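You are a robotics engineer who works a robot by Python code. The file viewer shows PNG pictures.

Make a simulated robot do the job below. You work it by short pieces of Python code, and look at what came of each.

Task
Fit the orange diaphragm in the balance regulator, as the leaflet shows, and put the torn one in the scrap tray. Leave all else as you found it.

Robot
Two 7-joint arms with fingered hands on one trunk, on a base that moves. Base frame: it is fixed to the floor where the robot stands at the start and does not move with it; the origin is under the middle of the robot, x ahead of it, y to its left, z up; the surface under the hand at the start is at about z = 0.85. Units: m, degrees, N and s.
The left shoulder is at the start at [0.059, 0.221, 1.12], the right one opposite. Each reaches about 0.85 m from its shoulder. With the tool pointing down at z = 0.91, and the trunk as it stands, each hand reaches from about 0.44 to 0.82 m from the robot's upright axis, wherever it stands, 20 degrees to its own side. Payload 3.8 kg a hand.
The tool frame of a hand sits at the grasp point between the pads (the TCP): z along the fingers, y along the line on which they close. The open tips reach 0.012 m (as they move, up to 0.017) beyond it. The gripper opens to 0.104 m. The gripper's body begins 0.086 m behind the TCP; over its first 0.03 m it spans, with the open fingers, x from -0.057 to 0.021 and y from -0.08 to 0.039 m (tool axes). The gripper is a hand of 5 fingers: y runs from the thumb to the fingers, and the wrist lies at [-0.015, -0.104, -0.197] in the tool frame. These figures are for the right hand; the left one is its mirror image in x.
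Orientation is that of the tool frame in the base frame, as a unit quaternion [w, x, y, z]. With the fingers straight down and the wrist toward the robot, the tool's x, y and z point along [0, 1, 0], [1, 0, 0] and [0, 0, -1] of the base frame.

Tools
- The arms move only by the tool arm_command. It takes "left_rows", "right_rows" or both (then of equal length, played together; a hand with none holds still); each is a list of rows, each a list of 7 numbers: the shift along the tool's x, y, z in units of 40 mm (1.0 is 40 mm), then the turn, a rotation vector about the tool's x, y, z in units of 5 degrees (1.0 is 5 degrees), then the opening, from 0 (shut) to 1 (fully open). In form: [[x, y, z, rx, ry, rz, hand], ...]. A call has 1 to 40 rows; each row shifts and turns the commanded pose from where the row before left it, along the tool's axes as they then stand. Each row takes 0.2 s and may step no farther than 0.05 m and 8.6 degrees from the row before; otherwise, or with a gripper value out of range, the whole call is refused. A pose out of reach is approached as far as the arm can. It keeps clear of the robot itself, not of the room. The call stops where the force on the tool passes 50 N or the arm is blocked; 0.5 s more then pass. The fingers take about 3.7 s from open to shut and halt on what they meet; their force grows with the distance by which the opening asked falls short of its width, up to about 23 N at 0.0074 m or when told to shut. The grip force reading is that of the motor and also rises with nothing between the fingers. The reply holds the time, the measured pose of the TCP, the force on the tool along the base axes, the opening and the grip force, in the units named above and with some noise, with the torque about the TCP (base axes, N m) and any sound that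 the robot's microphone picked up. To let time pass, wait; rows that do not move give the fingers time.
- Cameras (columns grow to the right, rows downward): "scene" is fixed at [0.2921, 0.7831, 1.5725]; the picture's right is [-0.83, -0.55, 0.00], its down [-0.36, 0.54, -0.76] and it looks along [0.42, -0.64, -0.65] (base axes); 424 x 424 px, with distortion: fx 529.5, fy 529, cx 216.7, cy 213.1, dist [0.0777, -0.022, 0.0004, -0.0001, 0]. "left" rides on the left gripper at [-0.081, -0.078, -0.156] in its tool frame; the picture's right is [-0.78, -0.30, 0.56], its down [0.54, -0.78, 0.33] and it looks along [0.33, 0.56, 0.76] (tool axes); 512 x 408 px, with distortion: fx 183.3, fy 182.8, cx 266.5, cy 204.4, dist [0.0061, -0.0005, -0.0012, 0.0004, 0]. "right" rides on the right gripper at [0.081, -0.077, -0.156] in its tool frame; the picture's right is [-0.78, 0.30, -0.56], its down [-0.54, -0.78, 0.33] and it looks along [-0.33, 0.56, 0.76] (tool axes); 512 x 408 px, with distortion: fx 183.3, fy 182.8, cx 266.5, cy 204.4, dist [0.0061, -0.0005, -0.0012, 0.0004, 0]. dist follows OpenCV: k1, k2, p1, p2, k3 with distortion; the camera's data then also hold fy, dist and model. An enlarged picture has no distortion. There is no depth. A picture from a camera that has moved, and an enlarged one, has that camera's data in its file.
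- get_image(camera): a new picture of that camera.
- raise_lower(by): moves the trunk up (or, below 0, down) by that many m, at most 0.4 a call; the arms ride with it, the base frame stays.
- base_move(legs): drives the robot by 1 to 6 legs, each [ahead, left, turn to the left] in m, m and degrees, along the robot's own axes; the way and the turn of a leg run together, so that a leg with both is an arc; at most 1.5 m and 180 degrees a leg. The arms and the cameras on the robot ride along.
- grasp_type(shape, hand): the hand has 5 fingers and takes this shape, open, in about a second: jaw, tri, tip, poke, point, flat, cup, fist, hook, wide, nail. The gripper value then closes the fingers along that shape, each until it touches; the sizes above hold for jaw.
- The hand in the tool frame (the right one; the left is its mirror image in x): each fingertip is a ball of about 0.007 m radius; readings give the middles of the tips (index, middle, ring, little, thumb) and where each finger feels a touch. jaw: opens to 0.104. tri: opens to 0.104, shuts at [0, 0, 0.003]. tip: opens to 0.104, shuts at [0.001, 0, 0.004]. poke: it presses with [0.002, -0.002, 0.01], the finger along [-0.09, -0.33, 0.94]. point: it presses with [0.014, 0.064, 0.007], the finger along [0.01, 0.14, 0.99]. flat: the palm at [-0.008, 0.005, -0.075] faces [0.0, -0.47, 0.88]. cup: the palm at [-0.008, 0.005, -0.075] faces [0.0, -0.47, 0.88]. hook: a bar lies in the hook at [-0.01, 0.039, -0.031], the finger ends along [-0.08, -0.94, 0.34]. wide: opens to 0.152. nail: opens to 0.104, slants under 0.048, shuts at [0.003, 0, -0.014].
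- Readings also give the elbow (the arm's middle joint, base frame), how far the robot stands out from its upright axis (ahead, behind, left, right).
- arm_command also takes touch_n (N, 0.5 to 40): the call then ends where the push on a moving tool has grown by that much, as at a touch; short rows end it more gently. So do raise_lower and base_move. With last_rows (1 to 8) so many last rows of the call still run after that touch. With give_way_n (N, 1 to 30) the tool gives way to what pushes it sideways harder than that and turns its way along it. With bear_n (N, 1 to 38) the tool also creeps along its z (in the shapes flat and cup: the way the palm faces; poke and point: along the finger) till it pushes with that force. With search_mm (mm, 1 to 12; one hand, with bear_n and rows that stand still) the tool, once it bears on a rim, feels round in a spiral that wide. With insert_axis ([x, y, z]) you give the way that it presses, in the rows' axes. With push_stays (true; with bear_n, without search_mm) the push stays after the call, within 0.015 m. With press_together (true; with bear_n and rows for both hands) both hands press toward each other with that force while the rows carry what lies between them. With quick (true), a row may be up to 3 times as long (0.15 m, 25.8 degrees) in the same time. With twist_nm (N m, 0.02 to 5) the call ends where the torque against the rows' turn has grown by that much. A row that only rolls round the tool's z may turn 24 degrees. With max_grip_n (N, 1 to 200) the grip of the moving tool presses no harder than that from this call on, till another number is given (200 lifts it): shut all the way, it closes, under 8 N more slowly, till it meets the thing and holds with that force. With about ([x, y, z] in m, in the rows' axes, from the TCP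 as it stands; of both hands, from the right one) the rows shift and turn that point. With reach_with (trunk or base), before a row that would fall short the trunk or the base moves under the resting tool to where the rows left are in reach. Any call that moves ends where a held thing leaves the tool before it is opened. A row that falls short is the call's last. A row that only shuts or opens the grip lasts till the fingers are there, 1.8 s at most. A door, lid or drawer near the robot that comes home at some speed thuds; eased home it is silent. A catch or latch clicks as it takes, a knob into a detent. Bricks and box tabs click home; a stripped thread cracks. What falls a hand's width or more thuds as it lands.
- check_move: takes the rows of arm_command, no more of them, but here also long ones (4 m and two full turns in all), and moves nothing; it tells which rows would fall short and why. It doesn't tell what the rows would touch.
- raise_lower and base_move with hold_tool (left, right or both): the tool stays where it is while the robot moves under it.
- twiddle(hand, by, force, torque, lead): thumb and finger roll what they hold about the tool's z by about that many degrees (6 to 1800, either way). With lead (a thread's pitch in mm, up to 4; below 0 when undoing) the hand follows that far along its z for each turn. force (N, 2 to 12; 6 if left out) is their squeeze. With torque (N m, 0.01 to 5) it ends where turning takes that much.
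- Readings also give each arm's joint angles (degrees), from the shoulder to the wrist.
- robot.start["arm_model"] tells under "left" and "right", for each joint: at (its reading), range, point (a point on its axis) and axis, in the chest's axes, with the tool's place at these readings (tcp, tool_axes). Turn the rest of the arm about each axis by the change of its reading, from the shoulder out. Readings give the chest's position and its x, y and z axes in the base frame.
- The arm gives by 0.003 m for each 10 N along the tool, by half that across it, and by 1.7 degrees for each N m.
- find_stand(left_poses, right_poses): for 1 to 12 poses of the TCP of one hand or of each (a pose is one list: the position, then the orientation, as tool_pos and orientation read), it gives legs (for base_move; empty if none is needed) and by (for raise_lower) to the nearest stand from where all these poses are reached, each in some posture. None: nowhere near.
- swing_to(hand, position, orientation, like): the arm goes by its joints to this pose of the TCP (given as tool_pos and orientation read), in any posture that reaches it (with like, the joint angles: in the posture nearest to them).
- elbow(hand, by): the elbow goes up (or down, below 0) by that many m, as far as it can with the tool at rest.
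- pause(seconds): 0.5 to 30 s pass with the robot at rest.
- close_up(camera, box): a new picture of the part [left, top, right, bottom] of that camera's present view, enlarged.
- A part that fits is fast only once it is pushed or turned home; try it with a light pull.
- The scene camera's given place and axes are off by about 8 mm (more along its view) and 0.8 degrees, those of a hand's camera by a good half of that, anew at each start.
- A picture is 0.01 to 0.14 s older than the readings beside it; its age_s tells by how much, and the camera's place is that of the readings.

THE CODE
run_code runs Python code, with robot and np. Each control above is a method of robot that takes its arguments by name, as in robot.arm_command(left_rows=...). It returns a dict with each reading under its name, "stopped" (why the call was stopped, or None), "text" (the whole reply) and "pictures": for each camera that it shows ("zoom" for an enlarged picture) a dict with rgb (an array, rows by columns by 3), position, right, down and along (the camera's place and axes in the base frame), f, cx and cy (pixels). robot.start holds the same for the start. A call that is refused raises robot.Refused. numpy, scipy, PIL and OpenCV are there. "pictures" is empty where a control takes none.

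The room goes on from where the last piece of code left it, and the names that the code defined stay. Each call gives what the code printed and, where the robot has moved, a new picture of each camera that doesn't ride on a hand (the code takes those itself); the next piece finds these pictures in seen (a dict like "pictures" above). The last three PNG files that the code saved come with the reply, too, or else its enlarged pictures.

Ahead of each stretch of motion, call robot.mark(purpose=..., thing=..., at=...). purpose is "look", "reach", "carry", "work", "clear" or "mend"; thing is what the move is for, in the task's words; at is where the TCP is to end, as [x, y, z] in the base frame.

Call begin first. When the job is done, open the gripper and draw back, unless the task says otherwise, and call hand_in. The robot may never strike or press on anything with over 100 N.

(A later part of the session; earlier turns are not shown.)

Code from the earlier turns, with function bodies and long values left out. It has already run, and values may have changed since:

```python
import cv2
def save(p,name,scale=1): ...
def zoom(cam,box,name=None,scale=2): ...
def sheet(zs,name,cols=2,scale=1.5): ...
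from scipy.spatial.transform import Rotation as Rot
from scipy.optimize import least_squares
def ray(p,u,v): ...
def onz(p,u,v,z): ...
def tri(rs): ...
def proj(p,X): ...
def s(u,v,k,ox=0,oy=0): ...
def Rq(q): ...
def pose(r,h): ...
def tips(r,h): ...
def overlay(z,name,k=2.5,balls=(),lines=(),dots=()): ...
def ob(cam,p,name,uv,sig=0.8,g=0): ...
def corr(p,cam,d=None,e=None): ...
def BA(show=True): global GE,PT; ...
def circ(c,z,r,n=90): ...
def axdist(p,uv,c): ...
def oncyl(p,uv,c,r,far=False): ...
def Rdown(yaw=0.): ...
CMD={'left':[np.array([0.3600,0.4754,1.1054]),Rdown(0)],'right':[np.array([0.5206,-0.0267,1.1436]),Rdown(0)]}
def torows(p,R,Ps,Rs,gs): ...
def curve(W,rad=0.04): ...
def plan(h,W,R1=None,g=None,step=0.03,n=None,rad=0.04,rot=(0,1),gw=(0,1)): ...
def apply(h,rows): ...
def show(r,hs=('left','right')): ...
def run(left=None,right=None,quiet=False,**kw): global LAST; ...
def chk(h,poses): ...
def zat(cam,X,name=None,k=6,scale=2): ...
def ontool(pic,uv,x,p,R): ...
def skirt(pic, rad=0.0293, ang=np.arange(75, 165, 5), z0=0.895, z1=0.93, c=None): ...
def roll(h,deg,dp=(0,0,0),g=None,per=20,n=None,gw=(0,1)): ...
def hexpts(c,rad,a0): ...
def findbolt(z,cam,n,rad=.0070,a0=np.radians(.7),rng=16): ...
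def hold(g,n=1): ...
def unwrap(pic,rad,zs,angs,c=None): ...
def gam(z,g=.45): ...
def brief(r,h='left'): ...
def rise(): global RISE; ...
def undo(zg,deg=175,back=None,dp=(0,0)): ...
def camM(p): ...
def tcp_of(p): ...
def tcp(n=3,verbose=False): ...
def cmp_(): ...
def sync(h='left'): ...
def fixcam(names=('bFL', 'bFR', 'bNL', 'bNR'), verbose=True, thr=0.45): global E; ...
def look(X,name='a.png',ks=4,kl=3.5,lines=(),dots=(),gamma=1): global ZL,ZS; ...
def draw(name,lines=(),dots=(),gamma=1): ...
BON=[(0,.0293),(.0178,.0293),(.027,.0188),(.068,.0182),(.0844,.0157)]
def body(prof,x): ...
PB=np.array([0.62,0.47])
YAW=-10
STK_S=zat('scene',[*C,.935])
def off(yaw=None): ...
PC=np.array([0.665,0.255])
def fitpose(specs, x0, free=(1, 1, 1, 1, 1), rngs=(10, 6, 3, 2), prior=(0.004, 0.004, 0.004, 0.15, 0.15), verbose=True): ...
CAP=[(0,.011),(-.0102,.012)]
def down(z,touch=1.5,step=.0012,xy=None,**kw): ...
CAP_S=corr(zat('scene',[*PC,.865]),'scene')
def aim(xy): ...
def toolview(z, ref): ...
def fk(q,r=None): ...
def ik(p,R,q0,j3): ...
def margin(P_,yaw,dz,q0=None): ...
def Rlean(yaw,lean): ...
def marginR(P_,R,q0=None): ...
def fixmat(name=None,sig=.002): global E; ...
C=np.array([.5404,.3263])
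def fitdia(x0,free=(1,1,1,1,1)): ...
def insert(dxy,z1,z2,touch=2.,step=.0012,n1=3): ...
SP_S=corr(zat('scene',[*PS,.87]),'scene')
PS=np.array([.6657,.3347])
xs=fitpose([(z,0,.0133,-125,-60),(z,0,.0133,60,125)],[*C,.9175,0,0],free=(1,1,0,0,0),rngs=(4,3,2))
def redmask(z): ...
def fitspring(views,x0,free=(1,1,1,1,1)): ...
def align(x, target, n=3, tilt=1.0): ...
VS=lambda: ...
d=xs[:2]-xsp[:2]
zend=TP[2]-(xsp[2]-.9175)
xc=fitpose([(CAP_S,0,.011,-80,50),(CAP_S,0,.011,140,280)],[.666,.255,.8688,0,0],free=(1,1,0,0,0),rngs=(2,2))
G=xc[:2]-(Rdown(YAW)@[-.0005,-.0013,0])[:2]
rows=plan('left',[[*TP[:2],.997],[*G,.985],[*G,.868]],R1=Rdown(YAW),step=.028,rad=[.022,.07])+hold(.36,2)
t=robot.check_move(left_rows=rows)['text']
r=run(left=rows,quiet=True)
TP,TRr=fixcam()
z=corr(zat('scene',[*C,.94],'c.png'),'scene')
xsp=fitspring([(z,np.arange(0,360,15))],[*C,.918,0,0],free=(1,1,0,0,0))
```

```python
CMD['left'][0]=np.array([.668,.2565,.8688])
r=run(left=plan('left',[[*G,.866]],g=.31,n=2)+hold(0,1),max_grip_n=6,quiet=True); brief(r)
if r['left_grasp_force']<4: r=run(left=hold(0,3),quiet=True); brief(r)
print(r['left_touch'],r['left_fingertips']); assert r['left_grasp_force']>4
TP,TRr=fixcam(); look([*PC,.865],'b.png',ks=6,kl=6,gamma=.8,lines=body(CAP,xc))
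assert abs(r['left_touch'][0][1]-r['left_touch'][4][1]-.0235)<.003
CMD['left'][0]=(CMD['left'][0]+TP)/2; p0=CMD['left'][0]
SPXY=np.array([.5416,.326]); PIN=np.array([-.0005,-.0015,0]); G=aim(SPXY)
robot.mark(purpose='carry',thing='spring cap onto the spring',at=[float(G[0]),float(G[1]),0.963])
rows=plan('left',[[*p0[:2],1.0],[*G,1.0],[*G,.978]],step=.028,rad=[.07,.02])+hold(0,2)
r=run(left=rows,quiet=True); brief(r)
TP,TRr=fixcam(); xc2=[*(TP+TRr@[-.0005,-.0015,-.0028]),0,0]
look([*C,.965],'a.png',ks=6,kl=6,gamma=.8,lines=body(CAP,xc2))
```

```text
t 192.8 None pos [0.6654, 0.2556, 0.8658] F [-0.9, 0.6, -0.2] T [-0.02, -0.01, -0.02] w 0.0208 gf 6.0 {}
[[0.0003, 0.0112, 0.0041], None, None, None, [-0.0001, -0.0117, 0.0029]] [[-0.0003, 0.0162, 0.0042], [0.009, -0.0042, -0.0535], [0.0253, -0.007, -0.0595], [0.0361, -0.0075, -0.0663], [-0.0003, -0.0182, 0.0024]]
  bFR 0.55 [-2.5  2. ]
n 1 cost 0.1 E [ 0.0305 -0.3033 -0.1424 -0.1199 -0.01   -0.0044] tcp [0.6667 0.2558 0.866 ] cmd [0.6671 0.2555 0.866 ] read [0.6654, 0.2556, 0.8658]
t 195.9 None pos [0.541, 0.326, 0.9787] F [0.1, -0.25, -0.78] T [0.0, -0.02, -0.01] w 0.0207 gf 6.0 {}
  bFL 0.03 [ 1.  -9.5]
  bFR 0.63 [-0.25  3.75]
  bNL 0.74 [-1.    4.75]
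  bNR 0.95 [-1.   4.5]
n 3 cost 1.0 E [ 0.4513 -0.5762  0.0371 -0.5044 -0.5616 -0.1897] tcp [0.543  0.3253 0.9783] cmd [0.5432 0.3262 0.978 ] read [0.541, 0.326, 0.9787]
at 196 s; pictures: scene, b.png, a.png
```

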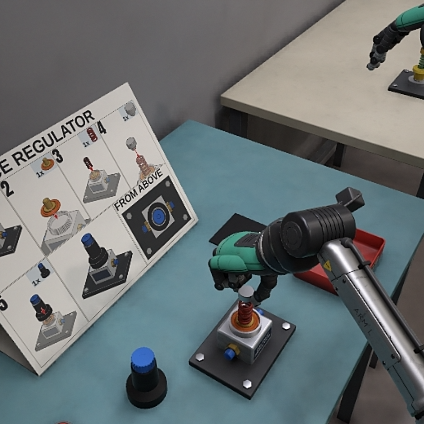

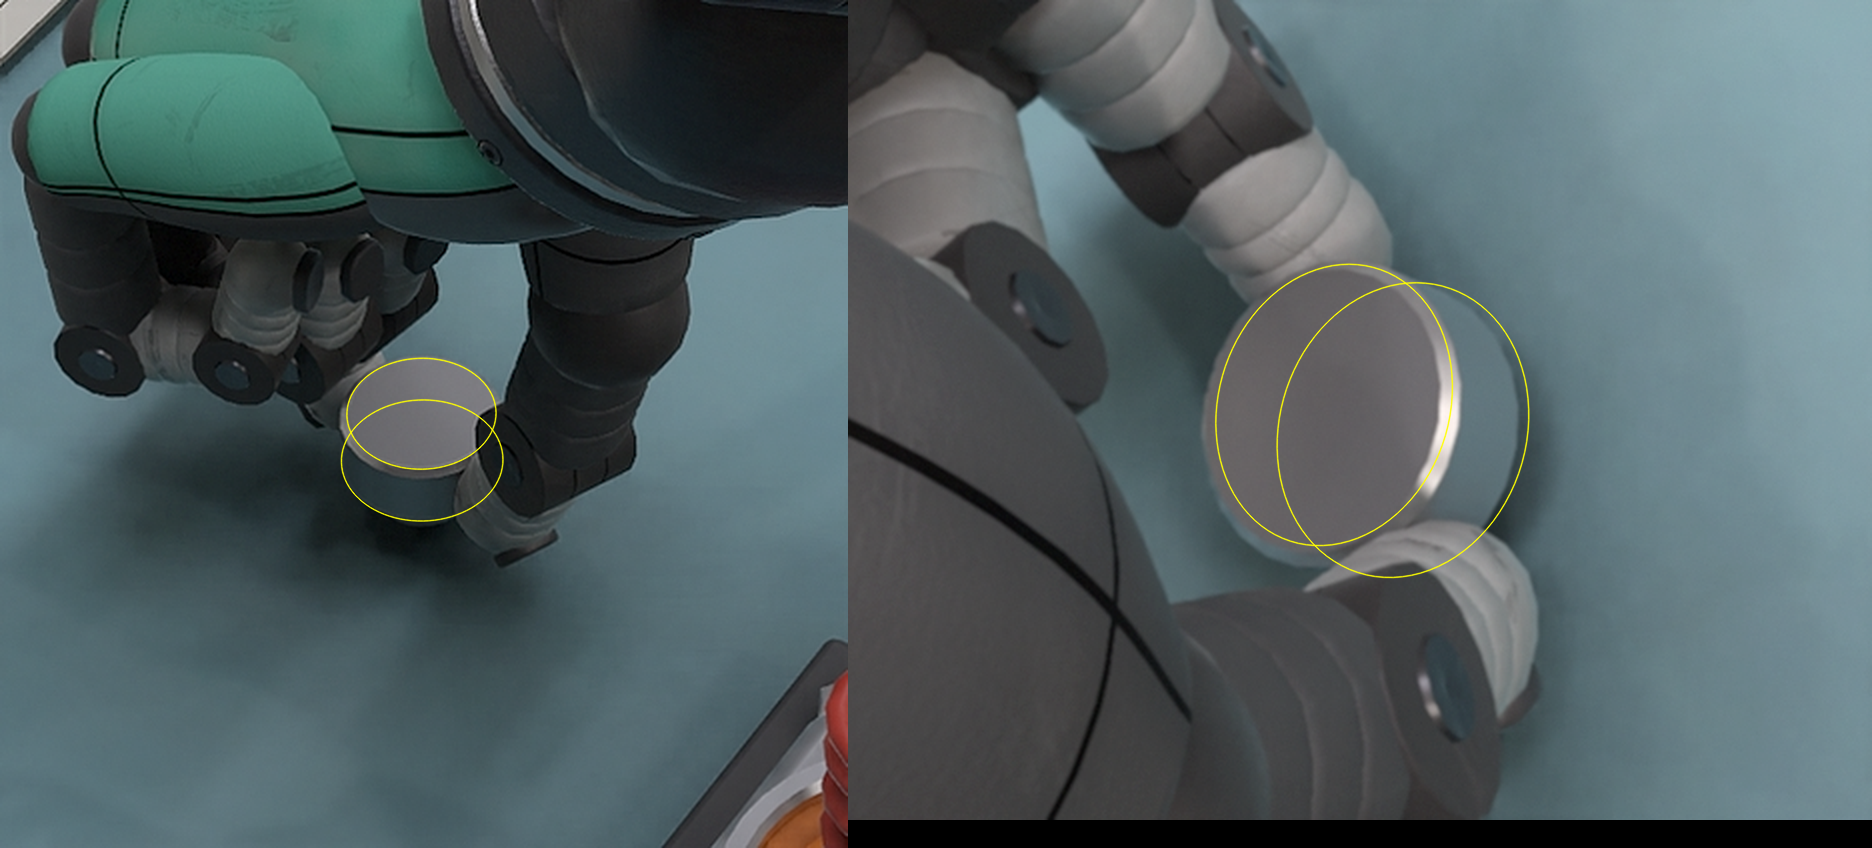

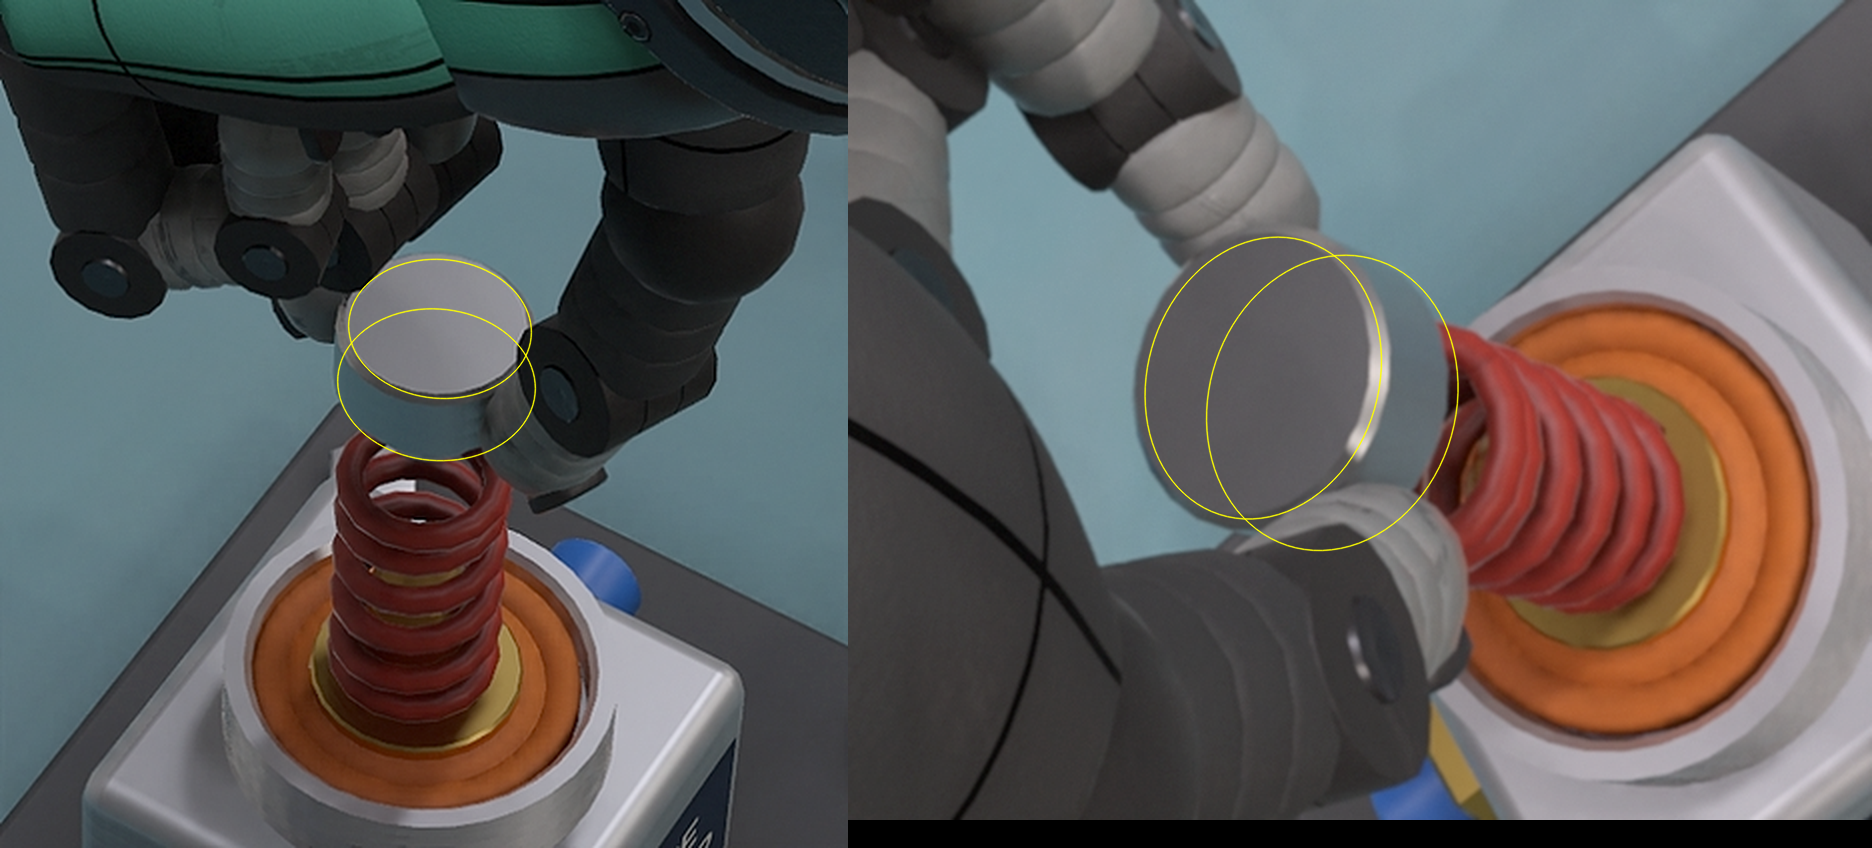

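```python
x0=np.array(xc2)+[.0002,.0001,.001,0,0]
def fitcap(x0,free=(1,1,1,1,1)): return fitpose([(ZS,0,.011,-80,50),(ZS,0,.011,130,230),(ZS,-.0102,.012,-70,30),(ZL,0,.011,-40,100),(ZL,-.001,.012,170,270)],x0,free=free,rngs=(2,2,1.5))
xc2=fitcap(x0); draw('b.png',body(CAP,xc2),gamma=.8)
pin=xc2[:3]+Rot.from_rotvec([xc2[3],xc2[4],0]).apply([0,0,-.018]); d=SPXY-pin[:2]; print('pin',pin,d)
assert np.abs(d).max()<.002 and np.abs(np.degrees(xc2[3:])).max()<3
CMD['left'][0]=TP.copy(); zend=TP[2]-(xc2[2]-.9657); print('expected',zend)
r=insert(d,TP[2]-.004,zend-.003,touch=2,step=.0014)
TP,TRr=fixcam(); look([*C,.95],'a.png',ks=6,kl=6,gamma=.8,lines=body(CAP,[*SPXY,.9657,0,0]))
```

```text
pos [0.5417 0.3253 0.982 ] tilt deg [-0.9868  0.3577] med res 0.25
pin [0.5416 0.325  0.964 ] [-0.     0.001]
expected 0.9620839166425237
stopped: stopped in row 14 (left hand): the force on the tool changed by as much as was asked; the commanded pose now lies on the row's line, as far along as the tool got
time: 199.4
left_tool_pos: [0.5402, 0.3255, 0.962]
left_orientation: [0.0, 0.767, 0.641, 0.002]
left_contact_force: [0.5, -0.1, 0.9]
left_torque: [-0.01, 0.0, 0.02]
left_grip_width: 0.0201
left_grasp_force: 6.1
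left_shape: tip
left_fingertips: [[-0.0003, 0.0162, 0.0042], [0.008, -0.0017, -0.0591], [0.025, -0.0038, -0.0663], [0.0368, -0.0049, -0.0709], [-0.0003, -0.0182, 0.0024]]
left_touch: [[0.0004, 0.0118, 0.0038], -, -, -, [0.0004, -0.0113, 0.0031]]
left_joint angles: [-24.7, 78.6, 46.7, 117.0, 74.0, -69.7, 20.4]
left joints allow a turn about the tool's z of: [180.0, -170.0]
chest position: [0.0192, -0.0026, 1.1273]
stopped in row 14 (left hand): the force on the tool changed by as much as was asked; the commanded pose now lies on the row's line, as far along as the tool got
cmd [array([0.5402, 0.3255, 0.962 ])]
rows 14
  bFL 0.13 [-0.25 -3.  ]
  bFR 0.62 [-0.75 -1.5 ]
  bNL 0.73 [-0.75 -4.  ]
  bNR 0.93 [-3.75 -3.  ]
n 3 cost 1.7 E [-0.783  -0.0603  0.6195  0.031   0.0809  0.3195] tcp [0.5425 0.3264 0.9625] cmd [0.5429 0.3263 0.962 ] read [0.5402, 0.3255, 0.962]
at 199 s; pictures: scene, b.png, a.png
```

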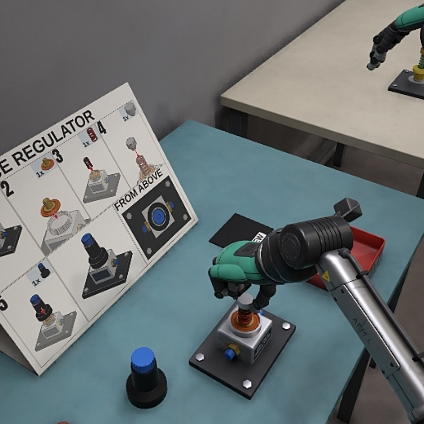

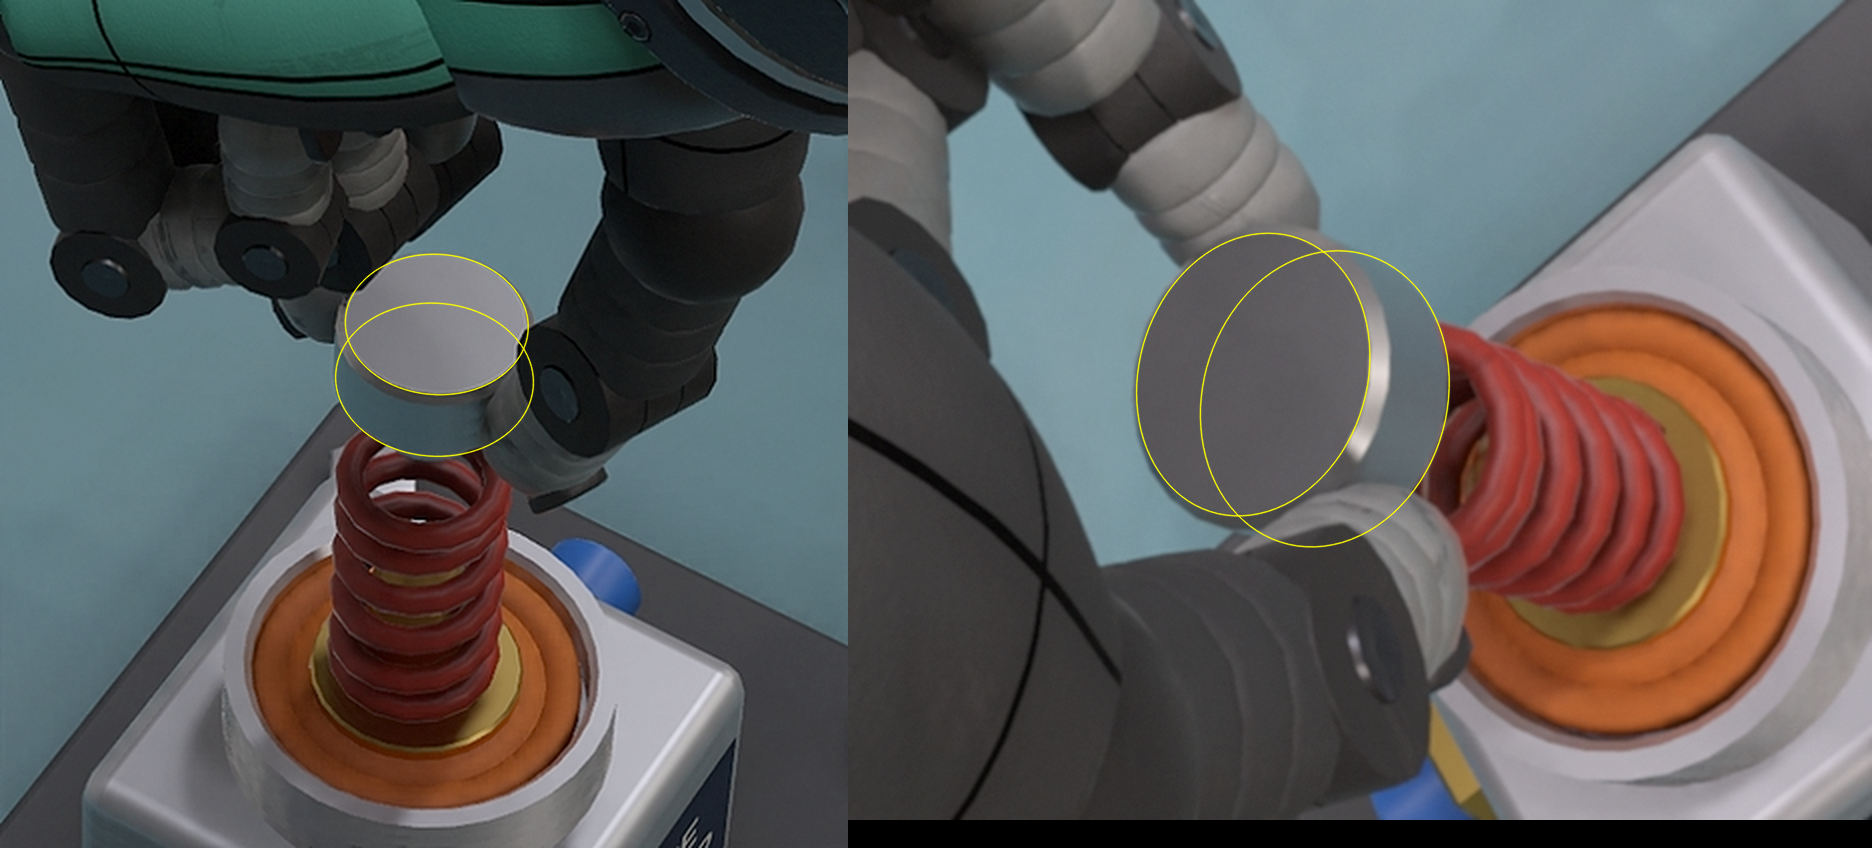

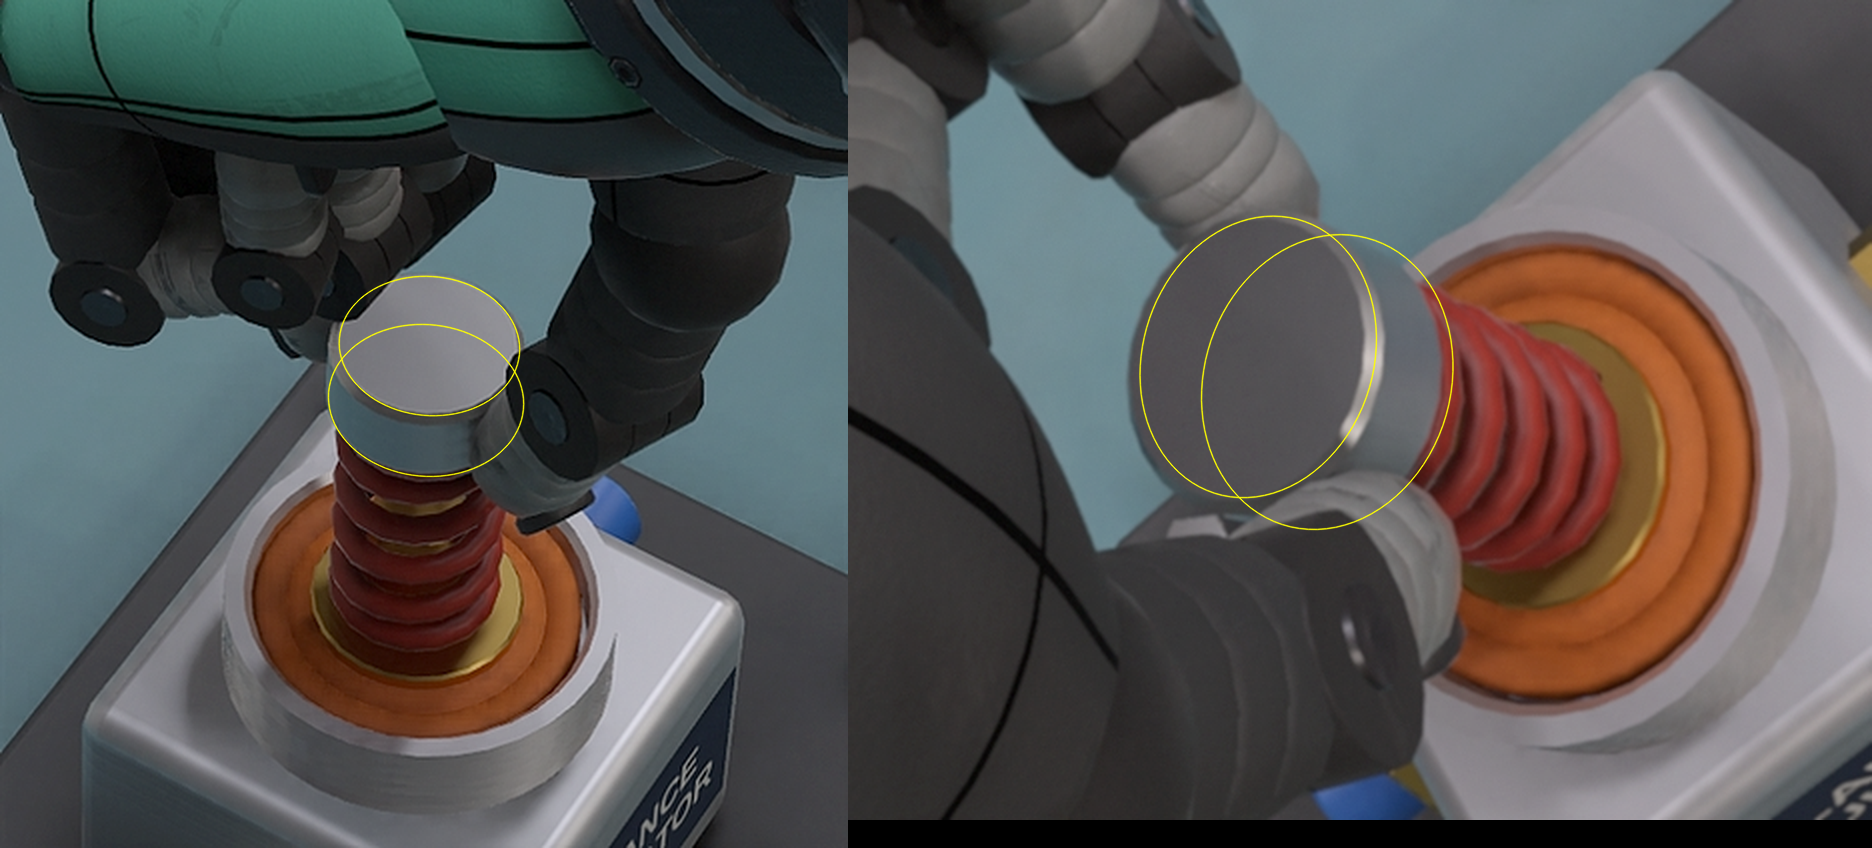

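```python
BS=corr(zat('scene',[*PB,.89],k=5),'scene')
xb=fitpose([(BS,0,.0293,-80,80),(BS,.0178,.0293,90,130),(BS,.0178,.0293,230,270),(BS,.0844,.0157,100,260)],[.6197,.4704,.851,0,0],free=(1,1,0,0,0),rngs=(3,2))
CMD['left'][0]=TP-[0,0,.0003]
robot.mark(purpose='clear',thing='spring cap',at=[float(TP[0]),float(TP[1]),0.962])
r=run(left=hold(.37),quiet=True); brief(r)
PIN=np.array([-.0005,-.0013,0]); G=aim(xb[:2])
robot.mark(purpose='reach',thing='bonnet of the balance regulator',at=[float(G[0]),float(G[1]),0.915])
rows=plan('left',[[*TP[:2],1.005],[*G,1.0],[*G,.919]],g=.52,step=.028,rad=[.022,.035],gw=(.1,.5))+hold(.52,2)
t=robot.check_move(left_rows=rows)['text']; assert 'every row' in t,t
r=run(left=rows,quiet=True); brief(r)
TP,TRr=fixcam()
look([*PB,.895],'a.png',ks=4,kl=4,gamma=.6,lines=body(BON,xb))
z=corr(zat('scene',[*C,.935]),'scene'); z2=zat('left',[*C,.94]); sheet([STK_S,z,z2],'b.png',cols=3,scale=1.3)
```

```text
pos [0.6193 0.4702 0.851 ] tilt deg [0. 0.] med res 0.55
t 201.1 None pos [0.5402, 0.3255, 0.9615] F [0.07, 0.12, 0.56] T [0.03, -0.03, 0.01] w 0.0395 gf 0.1 {}
t 204.2 None pos [0.6206, 0.4701, 0.9182] F [-0.61, -0.69, -0.59] T [0.01, 0.01, -0.02] w 0.0526 gf 0.0 {}
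  bFL 0.86 [4. 2.]
  bNL 1.0 [ 4.25 -0.5 ]
n 2 cost 1.0 E [ 0.2948  0.3628  0.9826  0.1108 -0.2577 -0.994 ] tcp [0.6217 0.47   0.918 ] cmd [0.6207 0.4705 0.919 ] read [0.6206, 0.4701, 0.9182]
at 204 s; pictures: scene, a.png, b.png
```

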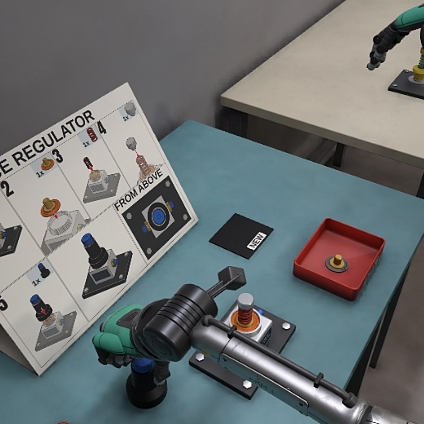

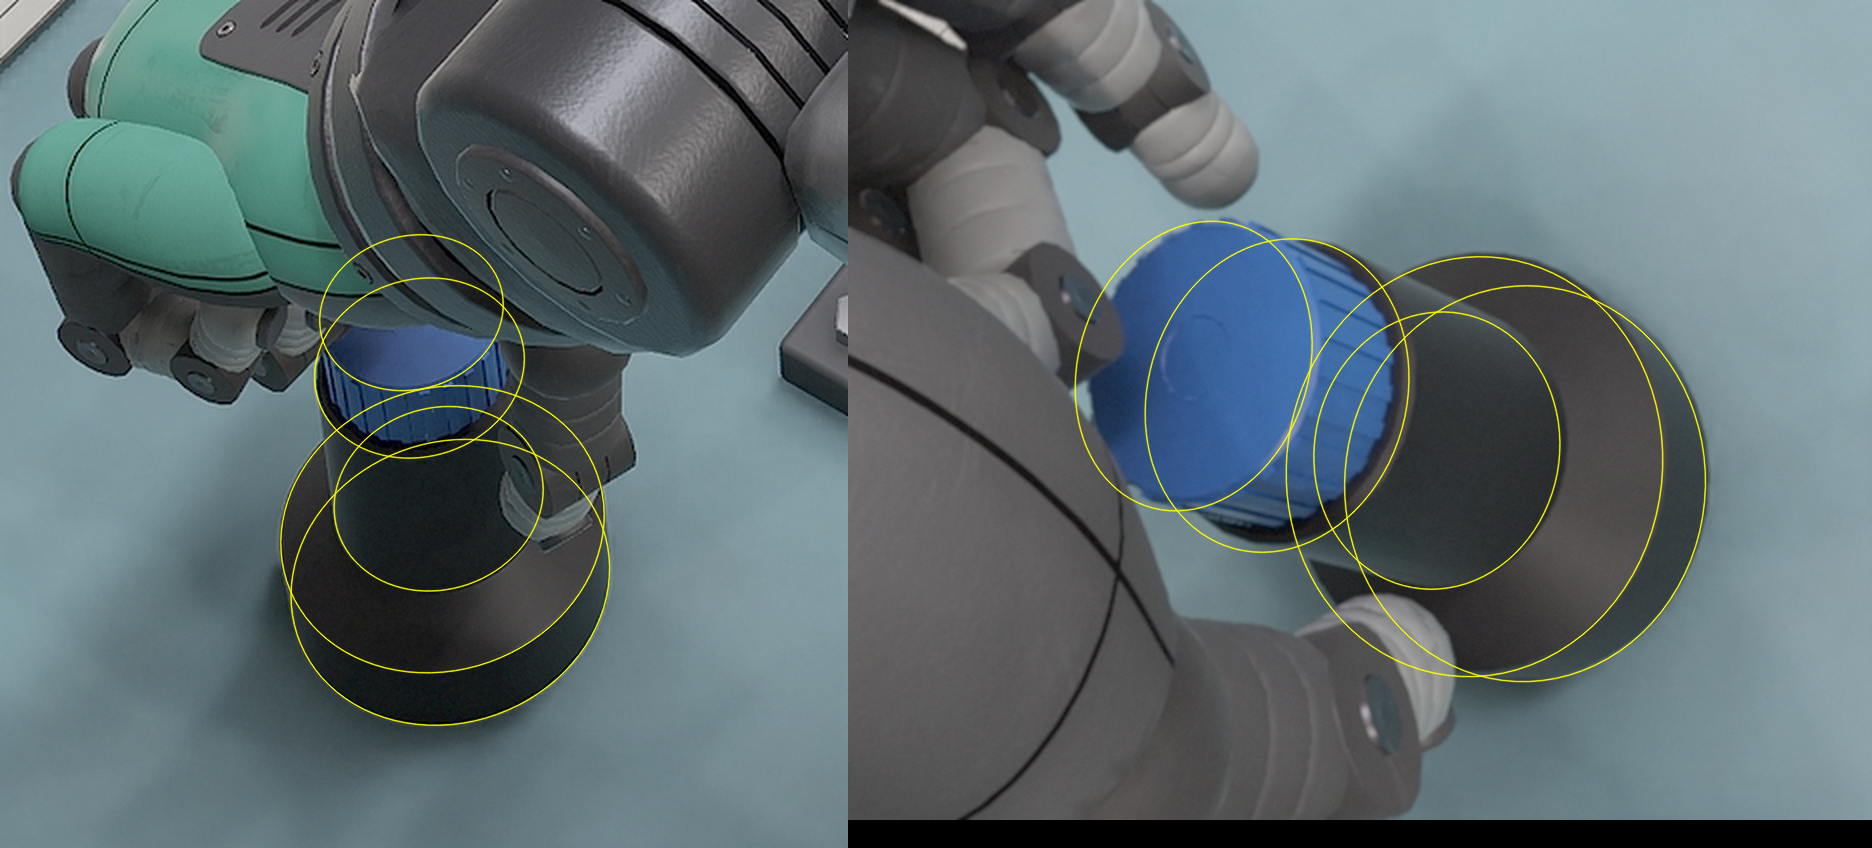

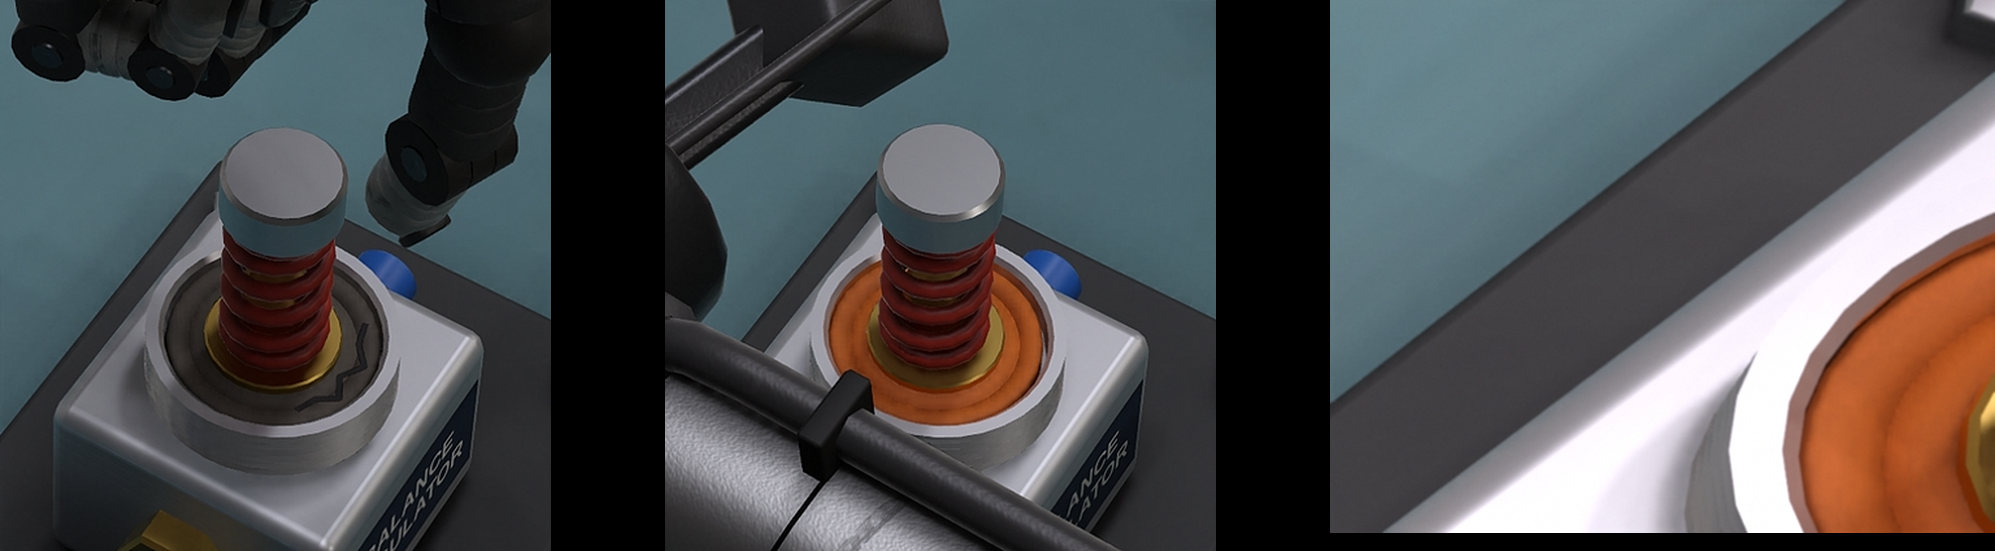

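```python
STK2=z
CMD['left'][0]=TP.copy()
r=run(left=plan('left',[[.6209,.4702,.9142]],g=.41,n=3)+hold(0,1),max_grip_n=10,quiet=True); brief(r); print(r['left_touch'],r['left_fingertips'])
assert r['left_grasp_force']>7 and r['left_touch'][1] is None
TP,TRr=fixcam(); look([*PB,.895],'b.png',ks=4,kl=4,gamma=.6); PRE=ZL
CMD['left'][0]=TP.copy(); Y2=75; G=C-(Rdown(Y2)@[-.0004,-.001,0])[:2]
robot.mark(purpose='carry',thing='bonnet onto the balance regulator',at=[float(G[0]),float(G[1]),0.976])
rows=plan('left',[[*TP[:2],1.058],[*G,1.058],[*G,1.05]],R1=Rdown(Y2),step=.024,rad=[.07,.008],rot=(.1,.95))+hold(0,2)
t=robot.check_move(left_rows=rows)['text']; assert 'every row' in t,t
r=run(left=rows)
TP,TRr=fixcam(); xb2=[*(TP+TRr@[-.0004,-.001,.063]),0,0]
look([*C,1.015],'a.png',ks=4,kl=4,gamma=.6,lines=body(BON,xb2)); sheet([toolview(PRE,ZL),ZL],'b.png',scale=1.6)
```

```text
t 206.3 None pos [0.619, 0.4708, 0.9152] F [0.4, 0.0, -0.3] T [0.02, -0.02, 0.01] w 0.0313 gf 9.9 {}
[[0.0001, 0.0179, 0.0039], None, None, None, [0.0002, -0.0183, 0.0027]] [[0.0003, 0.0221, 0.0044], [0.0099, -0.0044, -0.0527], [0.0252, -0.0069, -0.06], [0.0359, -0.008, -0.0673], [0.0011, -0.0234, 0.0036]]
  bFL 0.84 [-1.75  6.5 ]
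  bNL 1.0 [-3.5  7. ]
n 2 cost 0.7 E [ 0.4093 -0.6655  0.5436 -0.3164 -0.289  -0.7626] tcp [0.6203 0.4713 0.9147] cmd [0.6209 0.4702 0.9142] read [0.619, 0.4708, 0.9152]
stopped: None
time: 210.7
left_tool_pos: [0.5373, 0.3273, 1.0503]
left_orientation: [0.0, 0.133, 0.991, 0.004]
left_contact_force: [-0.5, 0.2, -0.9]
left_mean force: [-0.46, -0.23, -0.9]
left_torque: [0.02, 0.0, -0.01]
left_grip_width: 0.0312
left_grasp_force: 10.2
left_shape: tip
left_fingertips: [[0.0003, 0.0221, 0.0044], [0.0087, -0.0021, -0.0588], [0.0252, -0.0036, -0.0646], [0.0362, -0.0061, -0.0703], [0.0011, -0.0234, 0.0036]]
left_touch: [[-0.0003, 0.0183, 0.0036], -, -, -, [-0.0004, -0.0181, 0.0031]]
left_joint angles: [-22.5, 115.8, 42.8, 107.4, 79.0, -107.6, 113.6]
left joints allow a turn about the tool's z of: [250.0, -80.0]
chest position: [0.0197, -0.0025, 1.1275]
cmd [array([0.5403, 0.3274, 1.05  ])]
  bFL 0.74 [-0.75 -3.  ]
  bFR 1.09 [-0.75 -4.  ]
  bNL 0.01 [-13.5   19.25]
  bNR 0.86 [-0.25 -5.25]
n 3 cost 1.6 E [-0.4367 -0.569   0.1915 -0.7794  0.5013  0.0531] tcp [0.5374 0.3265 1.05  ] cmd [0.5403 0.3274 1.05  ] read [0.5373, 0.3273, 1.0503]
at 211 s; pictures: scene, a.png, b.png
```

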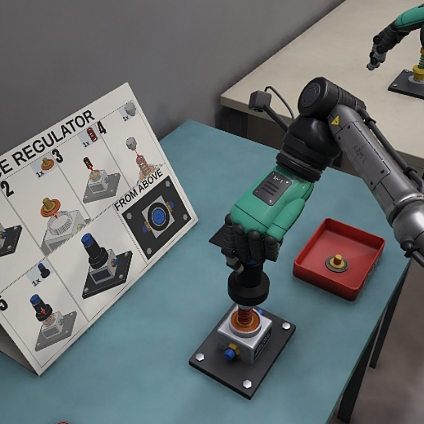

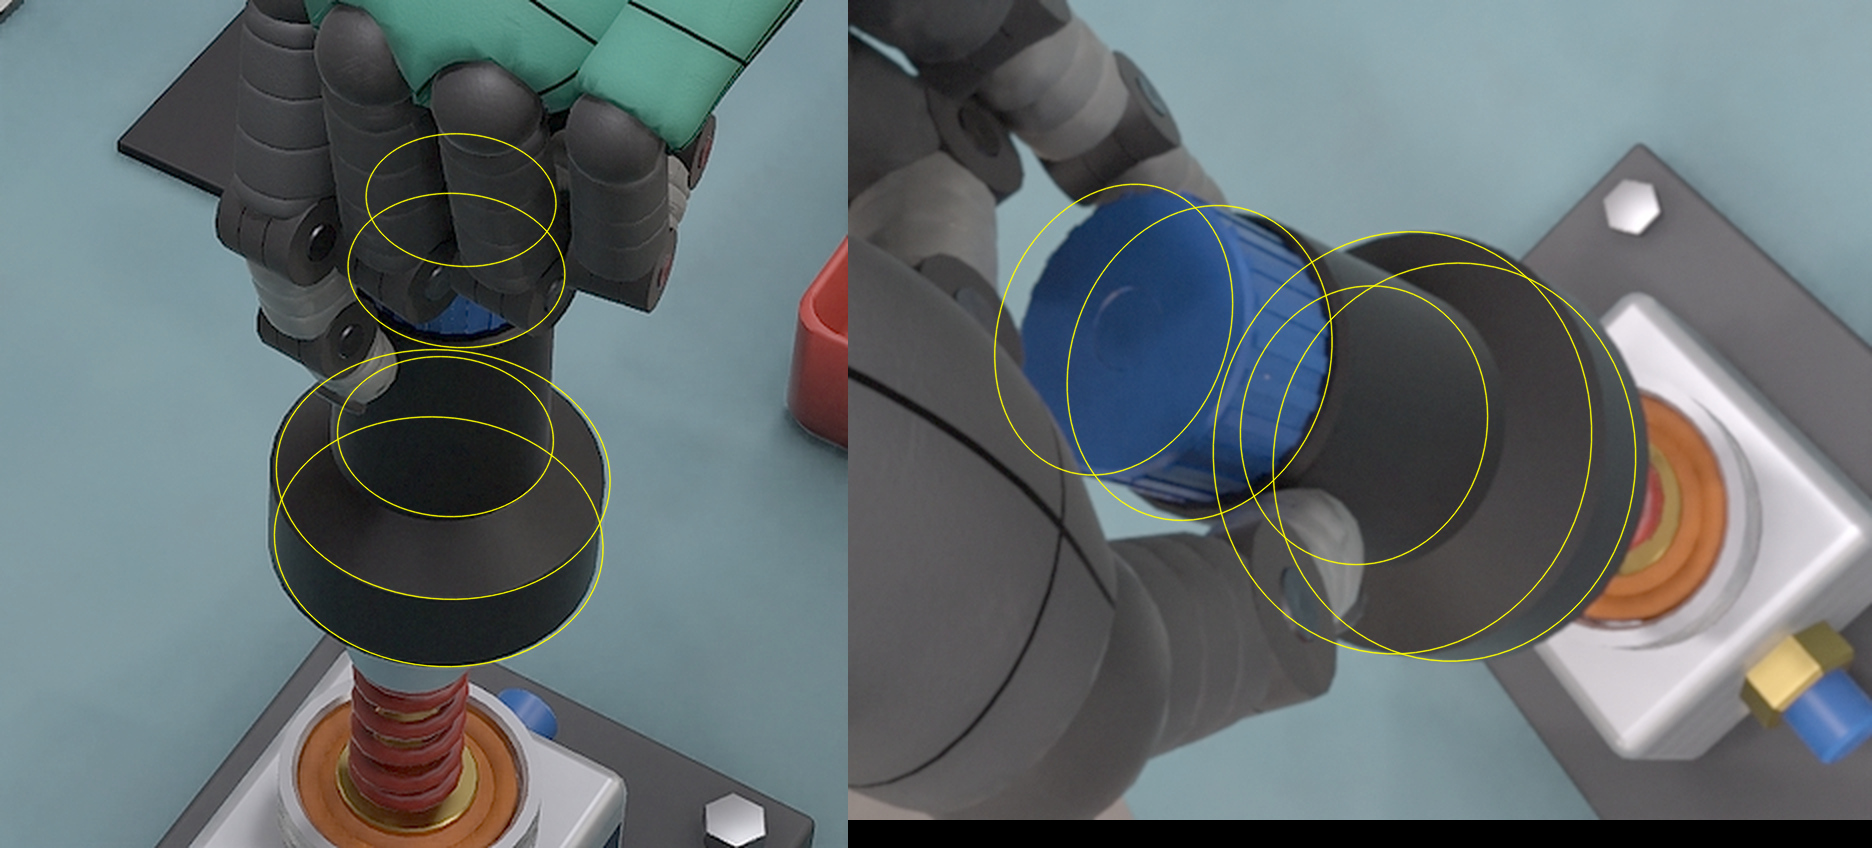

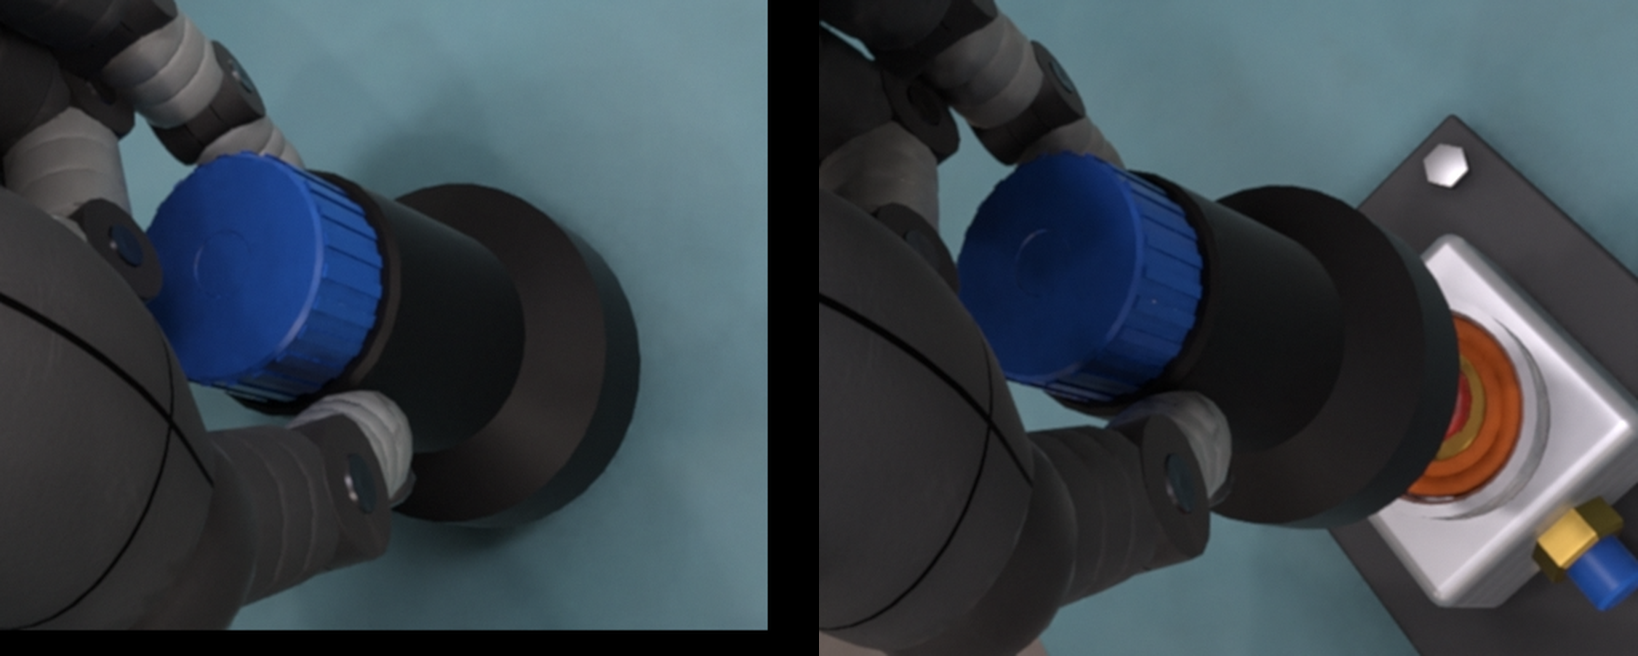

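```python
def fitbon(x0,free=(1,1,1,1,1),rngs=(9,5,3,2)):
    return fitpose([(ZS,0,.0293,-80,80),(ZS,.0178,.0293,-60,60),(ZS,.0178,.0293,90,120),(ZS,.027,.0188,-50,60),(ZL,0,.0293,-70,70),(ZL,.0178,.0293,85,120),(ZL,.027,.0188,-50,60),(ZL,.0835,.0160,100,200)],x0,free=free,rngs=rngs)
xb2=fitbon(np.array(xb2)+[.001,0,-.001,0,0]); print('in tool',TRr.T@(xb2[:3]-TP),'hand tilt',np.degrees(Rot.from_matrix(TRr@Rdown(Y2).T).as_rotvec())); draw('b.png',body(BON,xb2),gamma=.6)
assert np.abs(np.degrees(xb2[3:])).max()<2 and np.abs(xb2[:2]-C).max()<.004
CMD['left'][0]=TP.copy(); d=C+[.0002,-.0001]-xb2[:2]; G=TP[:2]+d; zt=TP[2]-(xb2[2]-.924)
r=run(left=plan('left',[[*G,TP[2]-.012],[*G,zt]],step=.007,rad=.004)+hold(0,1),touch_n=3,quiet=True); brief(r)
TP,TRr=fixcam(); look([*C,.945],'a.png',ks=4.5,kl=4,gamma=.6)
xb3=fitbon([*C,.924,0,0],rngs=(6,3,2)); print('in tool',TRr.T@(xb3[:3]-TP)); draw('a.png',body(BON,xb3),gamma=.6)
```

```text
pos [0.5392 0.3254 0.9851] tilt deg [0.575  0.0948] med res 0.49
in tool [-0.0017 -0.0013  0.0649] hand tilt [ 0.4813 -0.3359 -0.2982]
t 213.9 None pos [0.5396, 0.3271, 0.9888] F [0.1, 0.3, -0.2] T [0.0, 0.0, 0.02] w 0.0308 gf 9.9 {}
  bFL 0.63 [-6.5   3.75]
  bFR 1.03 [-11.    2.5]
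  bNL 0.16 [11.5  8. ]
  bNR 0.8 [-8.75 -0.5 ]
n 3 cost 3.5 E [ 1.6307 -0.8513  0.869  -0.5707 -0.8743  0.2056] tcp [0.5402 0.3286 0.9892] cmd [0.5389 0.3273 0.9889] read [0.5396, 0.3271, 0.9888]
pos [0.5408 0.3276 0.9242] tilt deg [0.5878 0.4904] med res 0.37
in tool [-0.0008 -0.0012  0.0651]
at 214 s; pictures: scene, b.png, a.png
```

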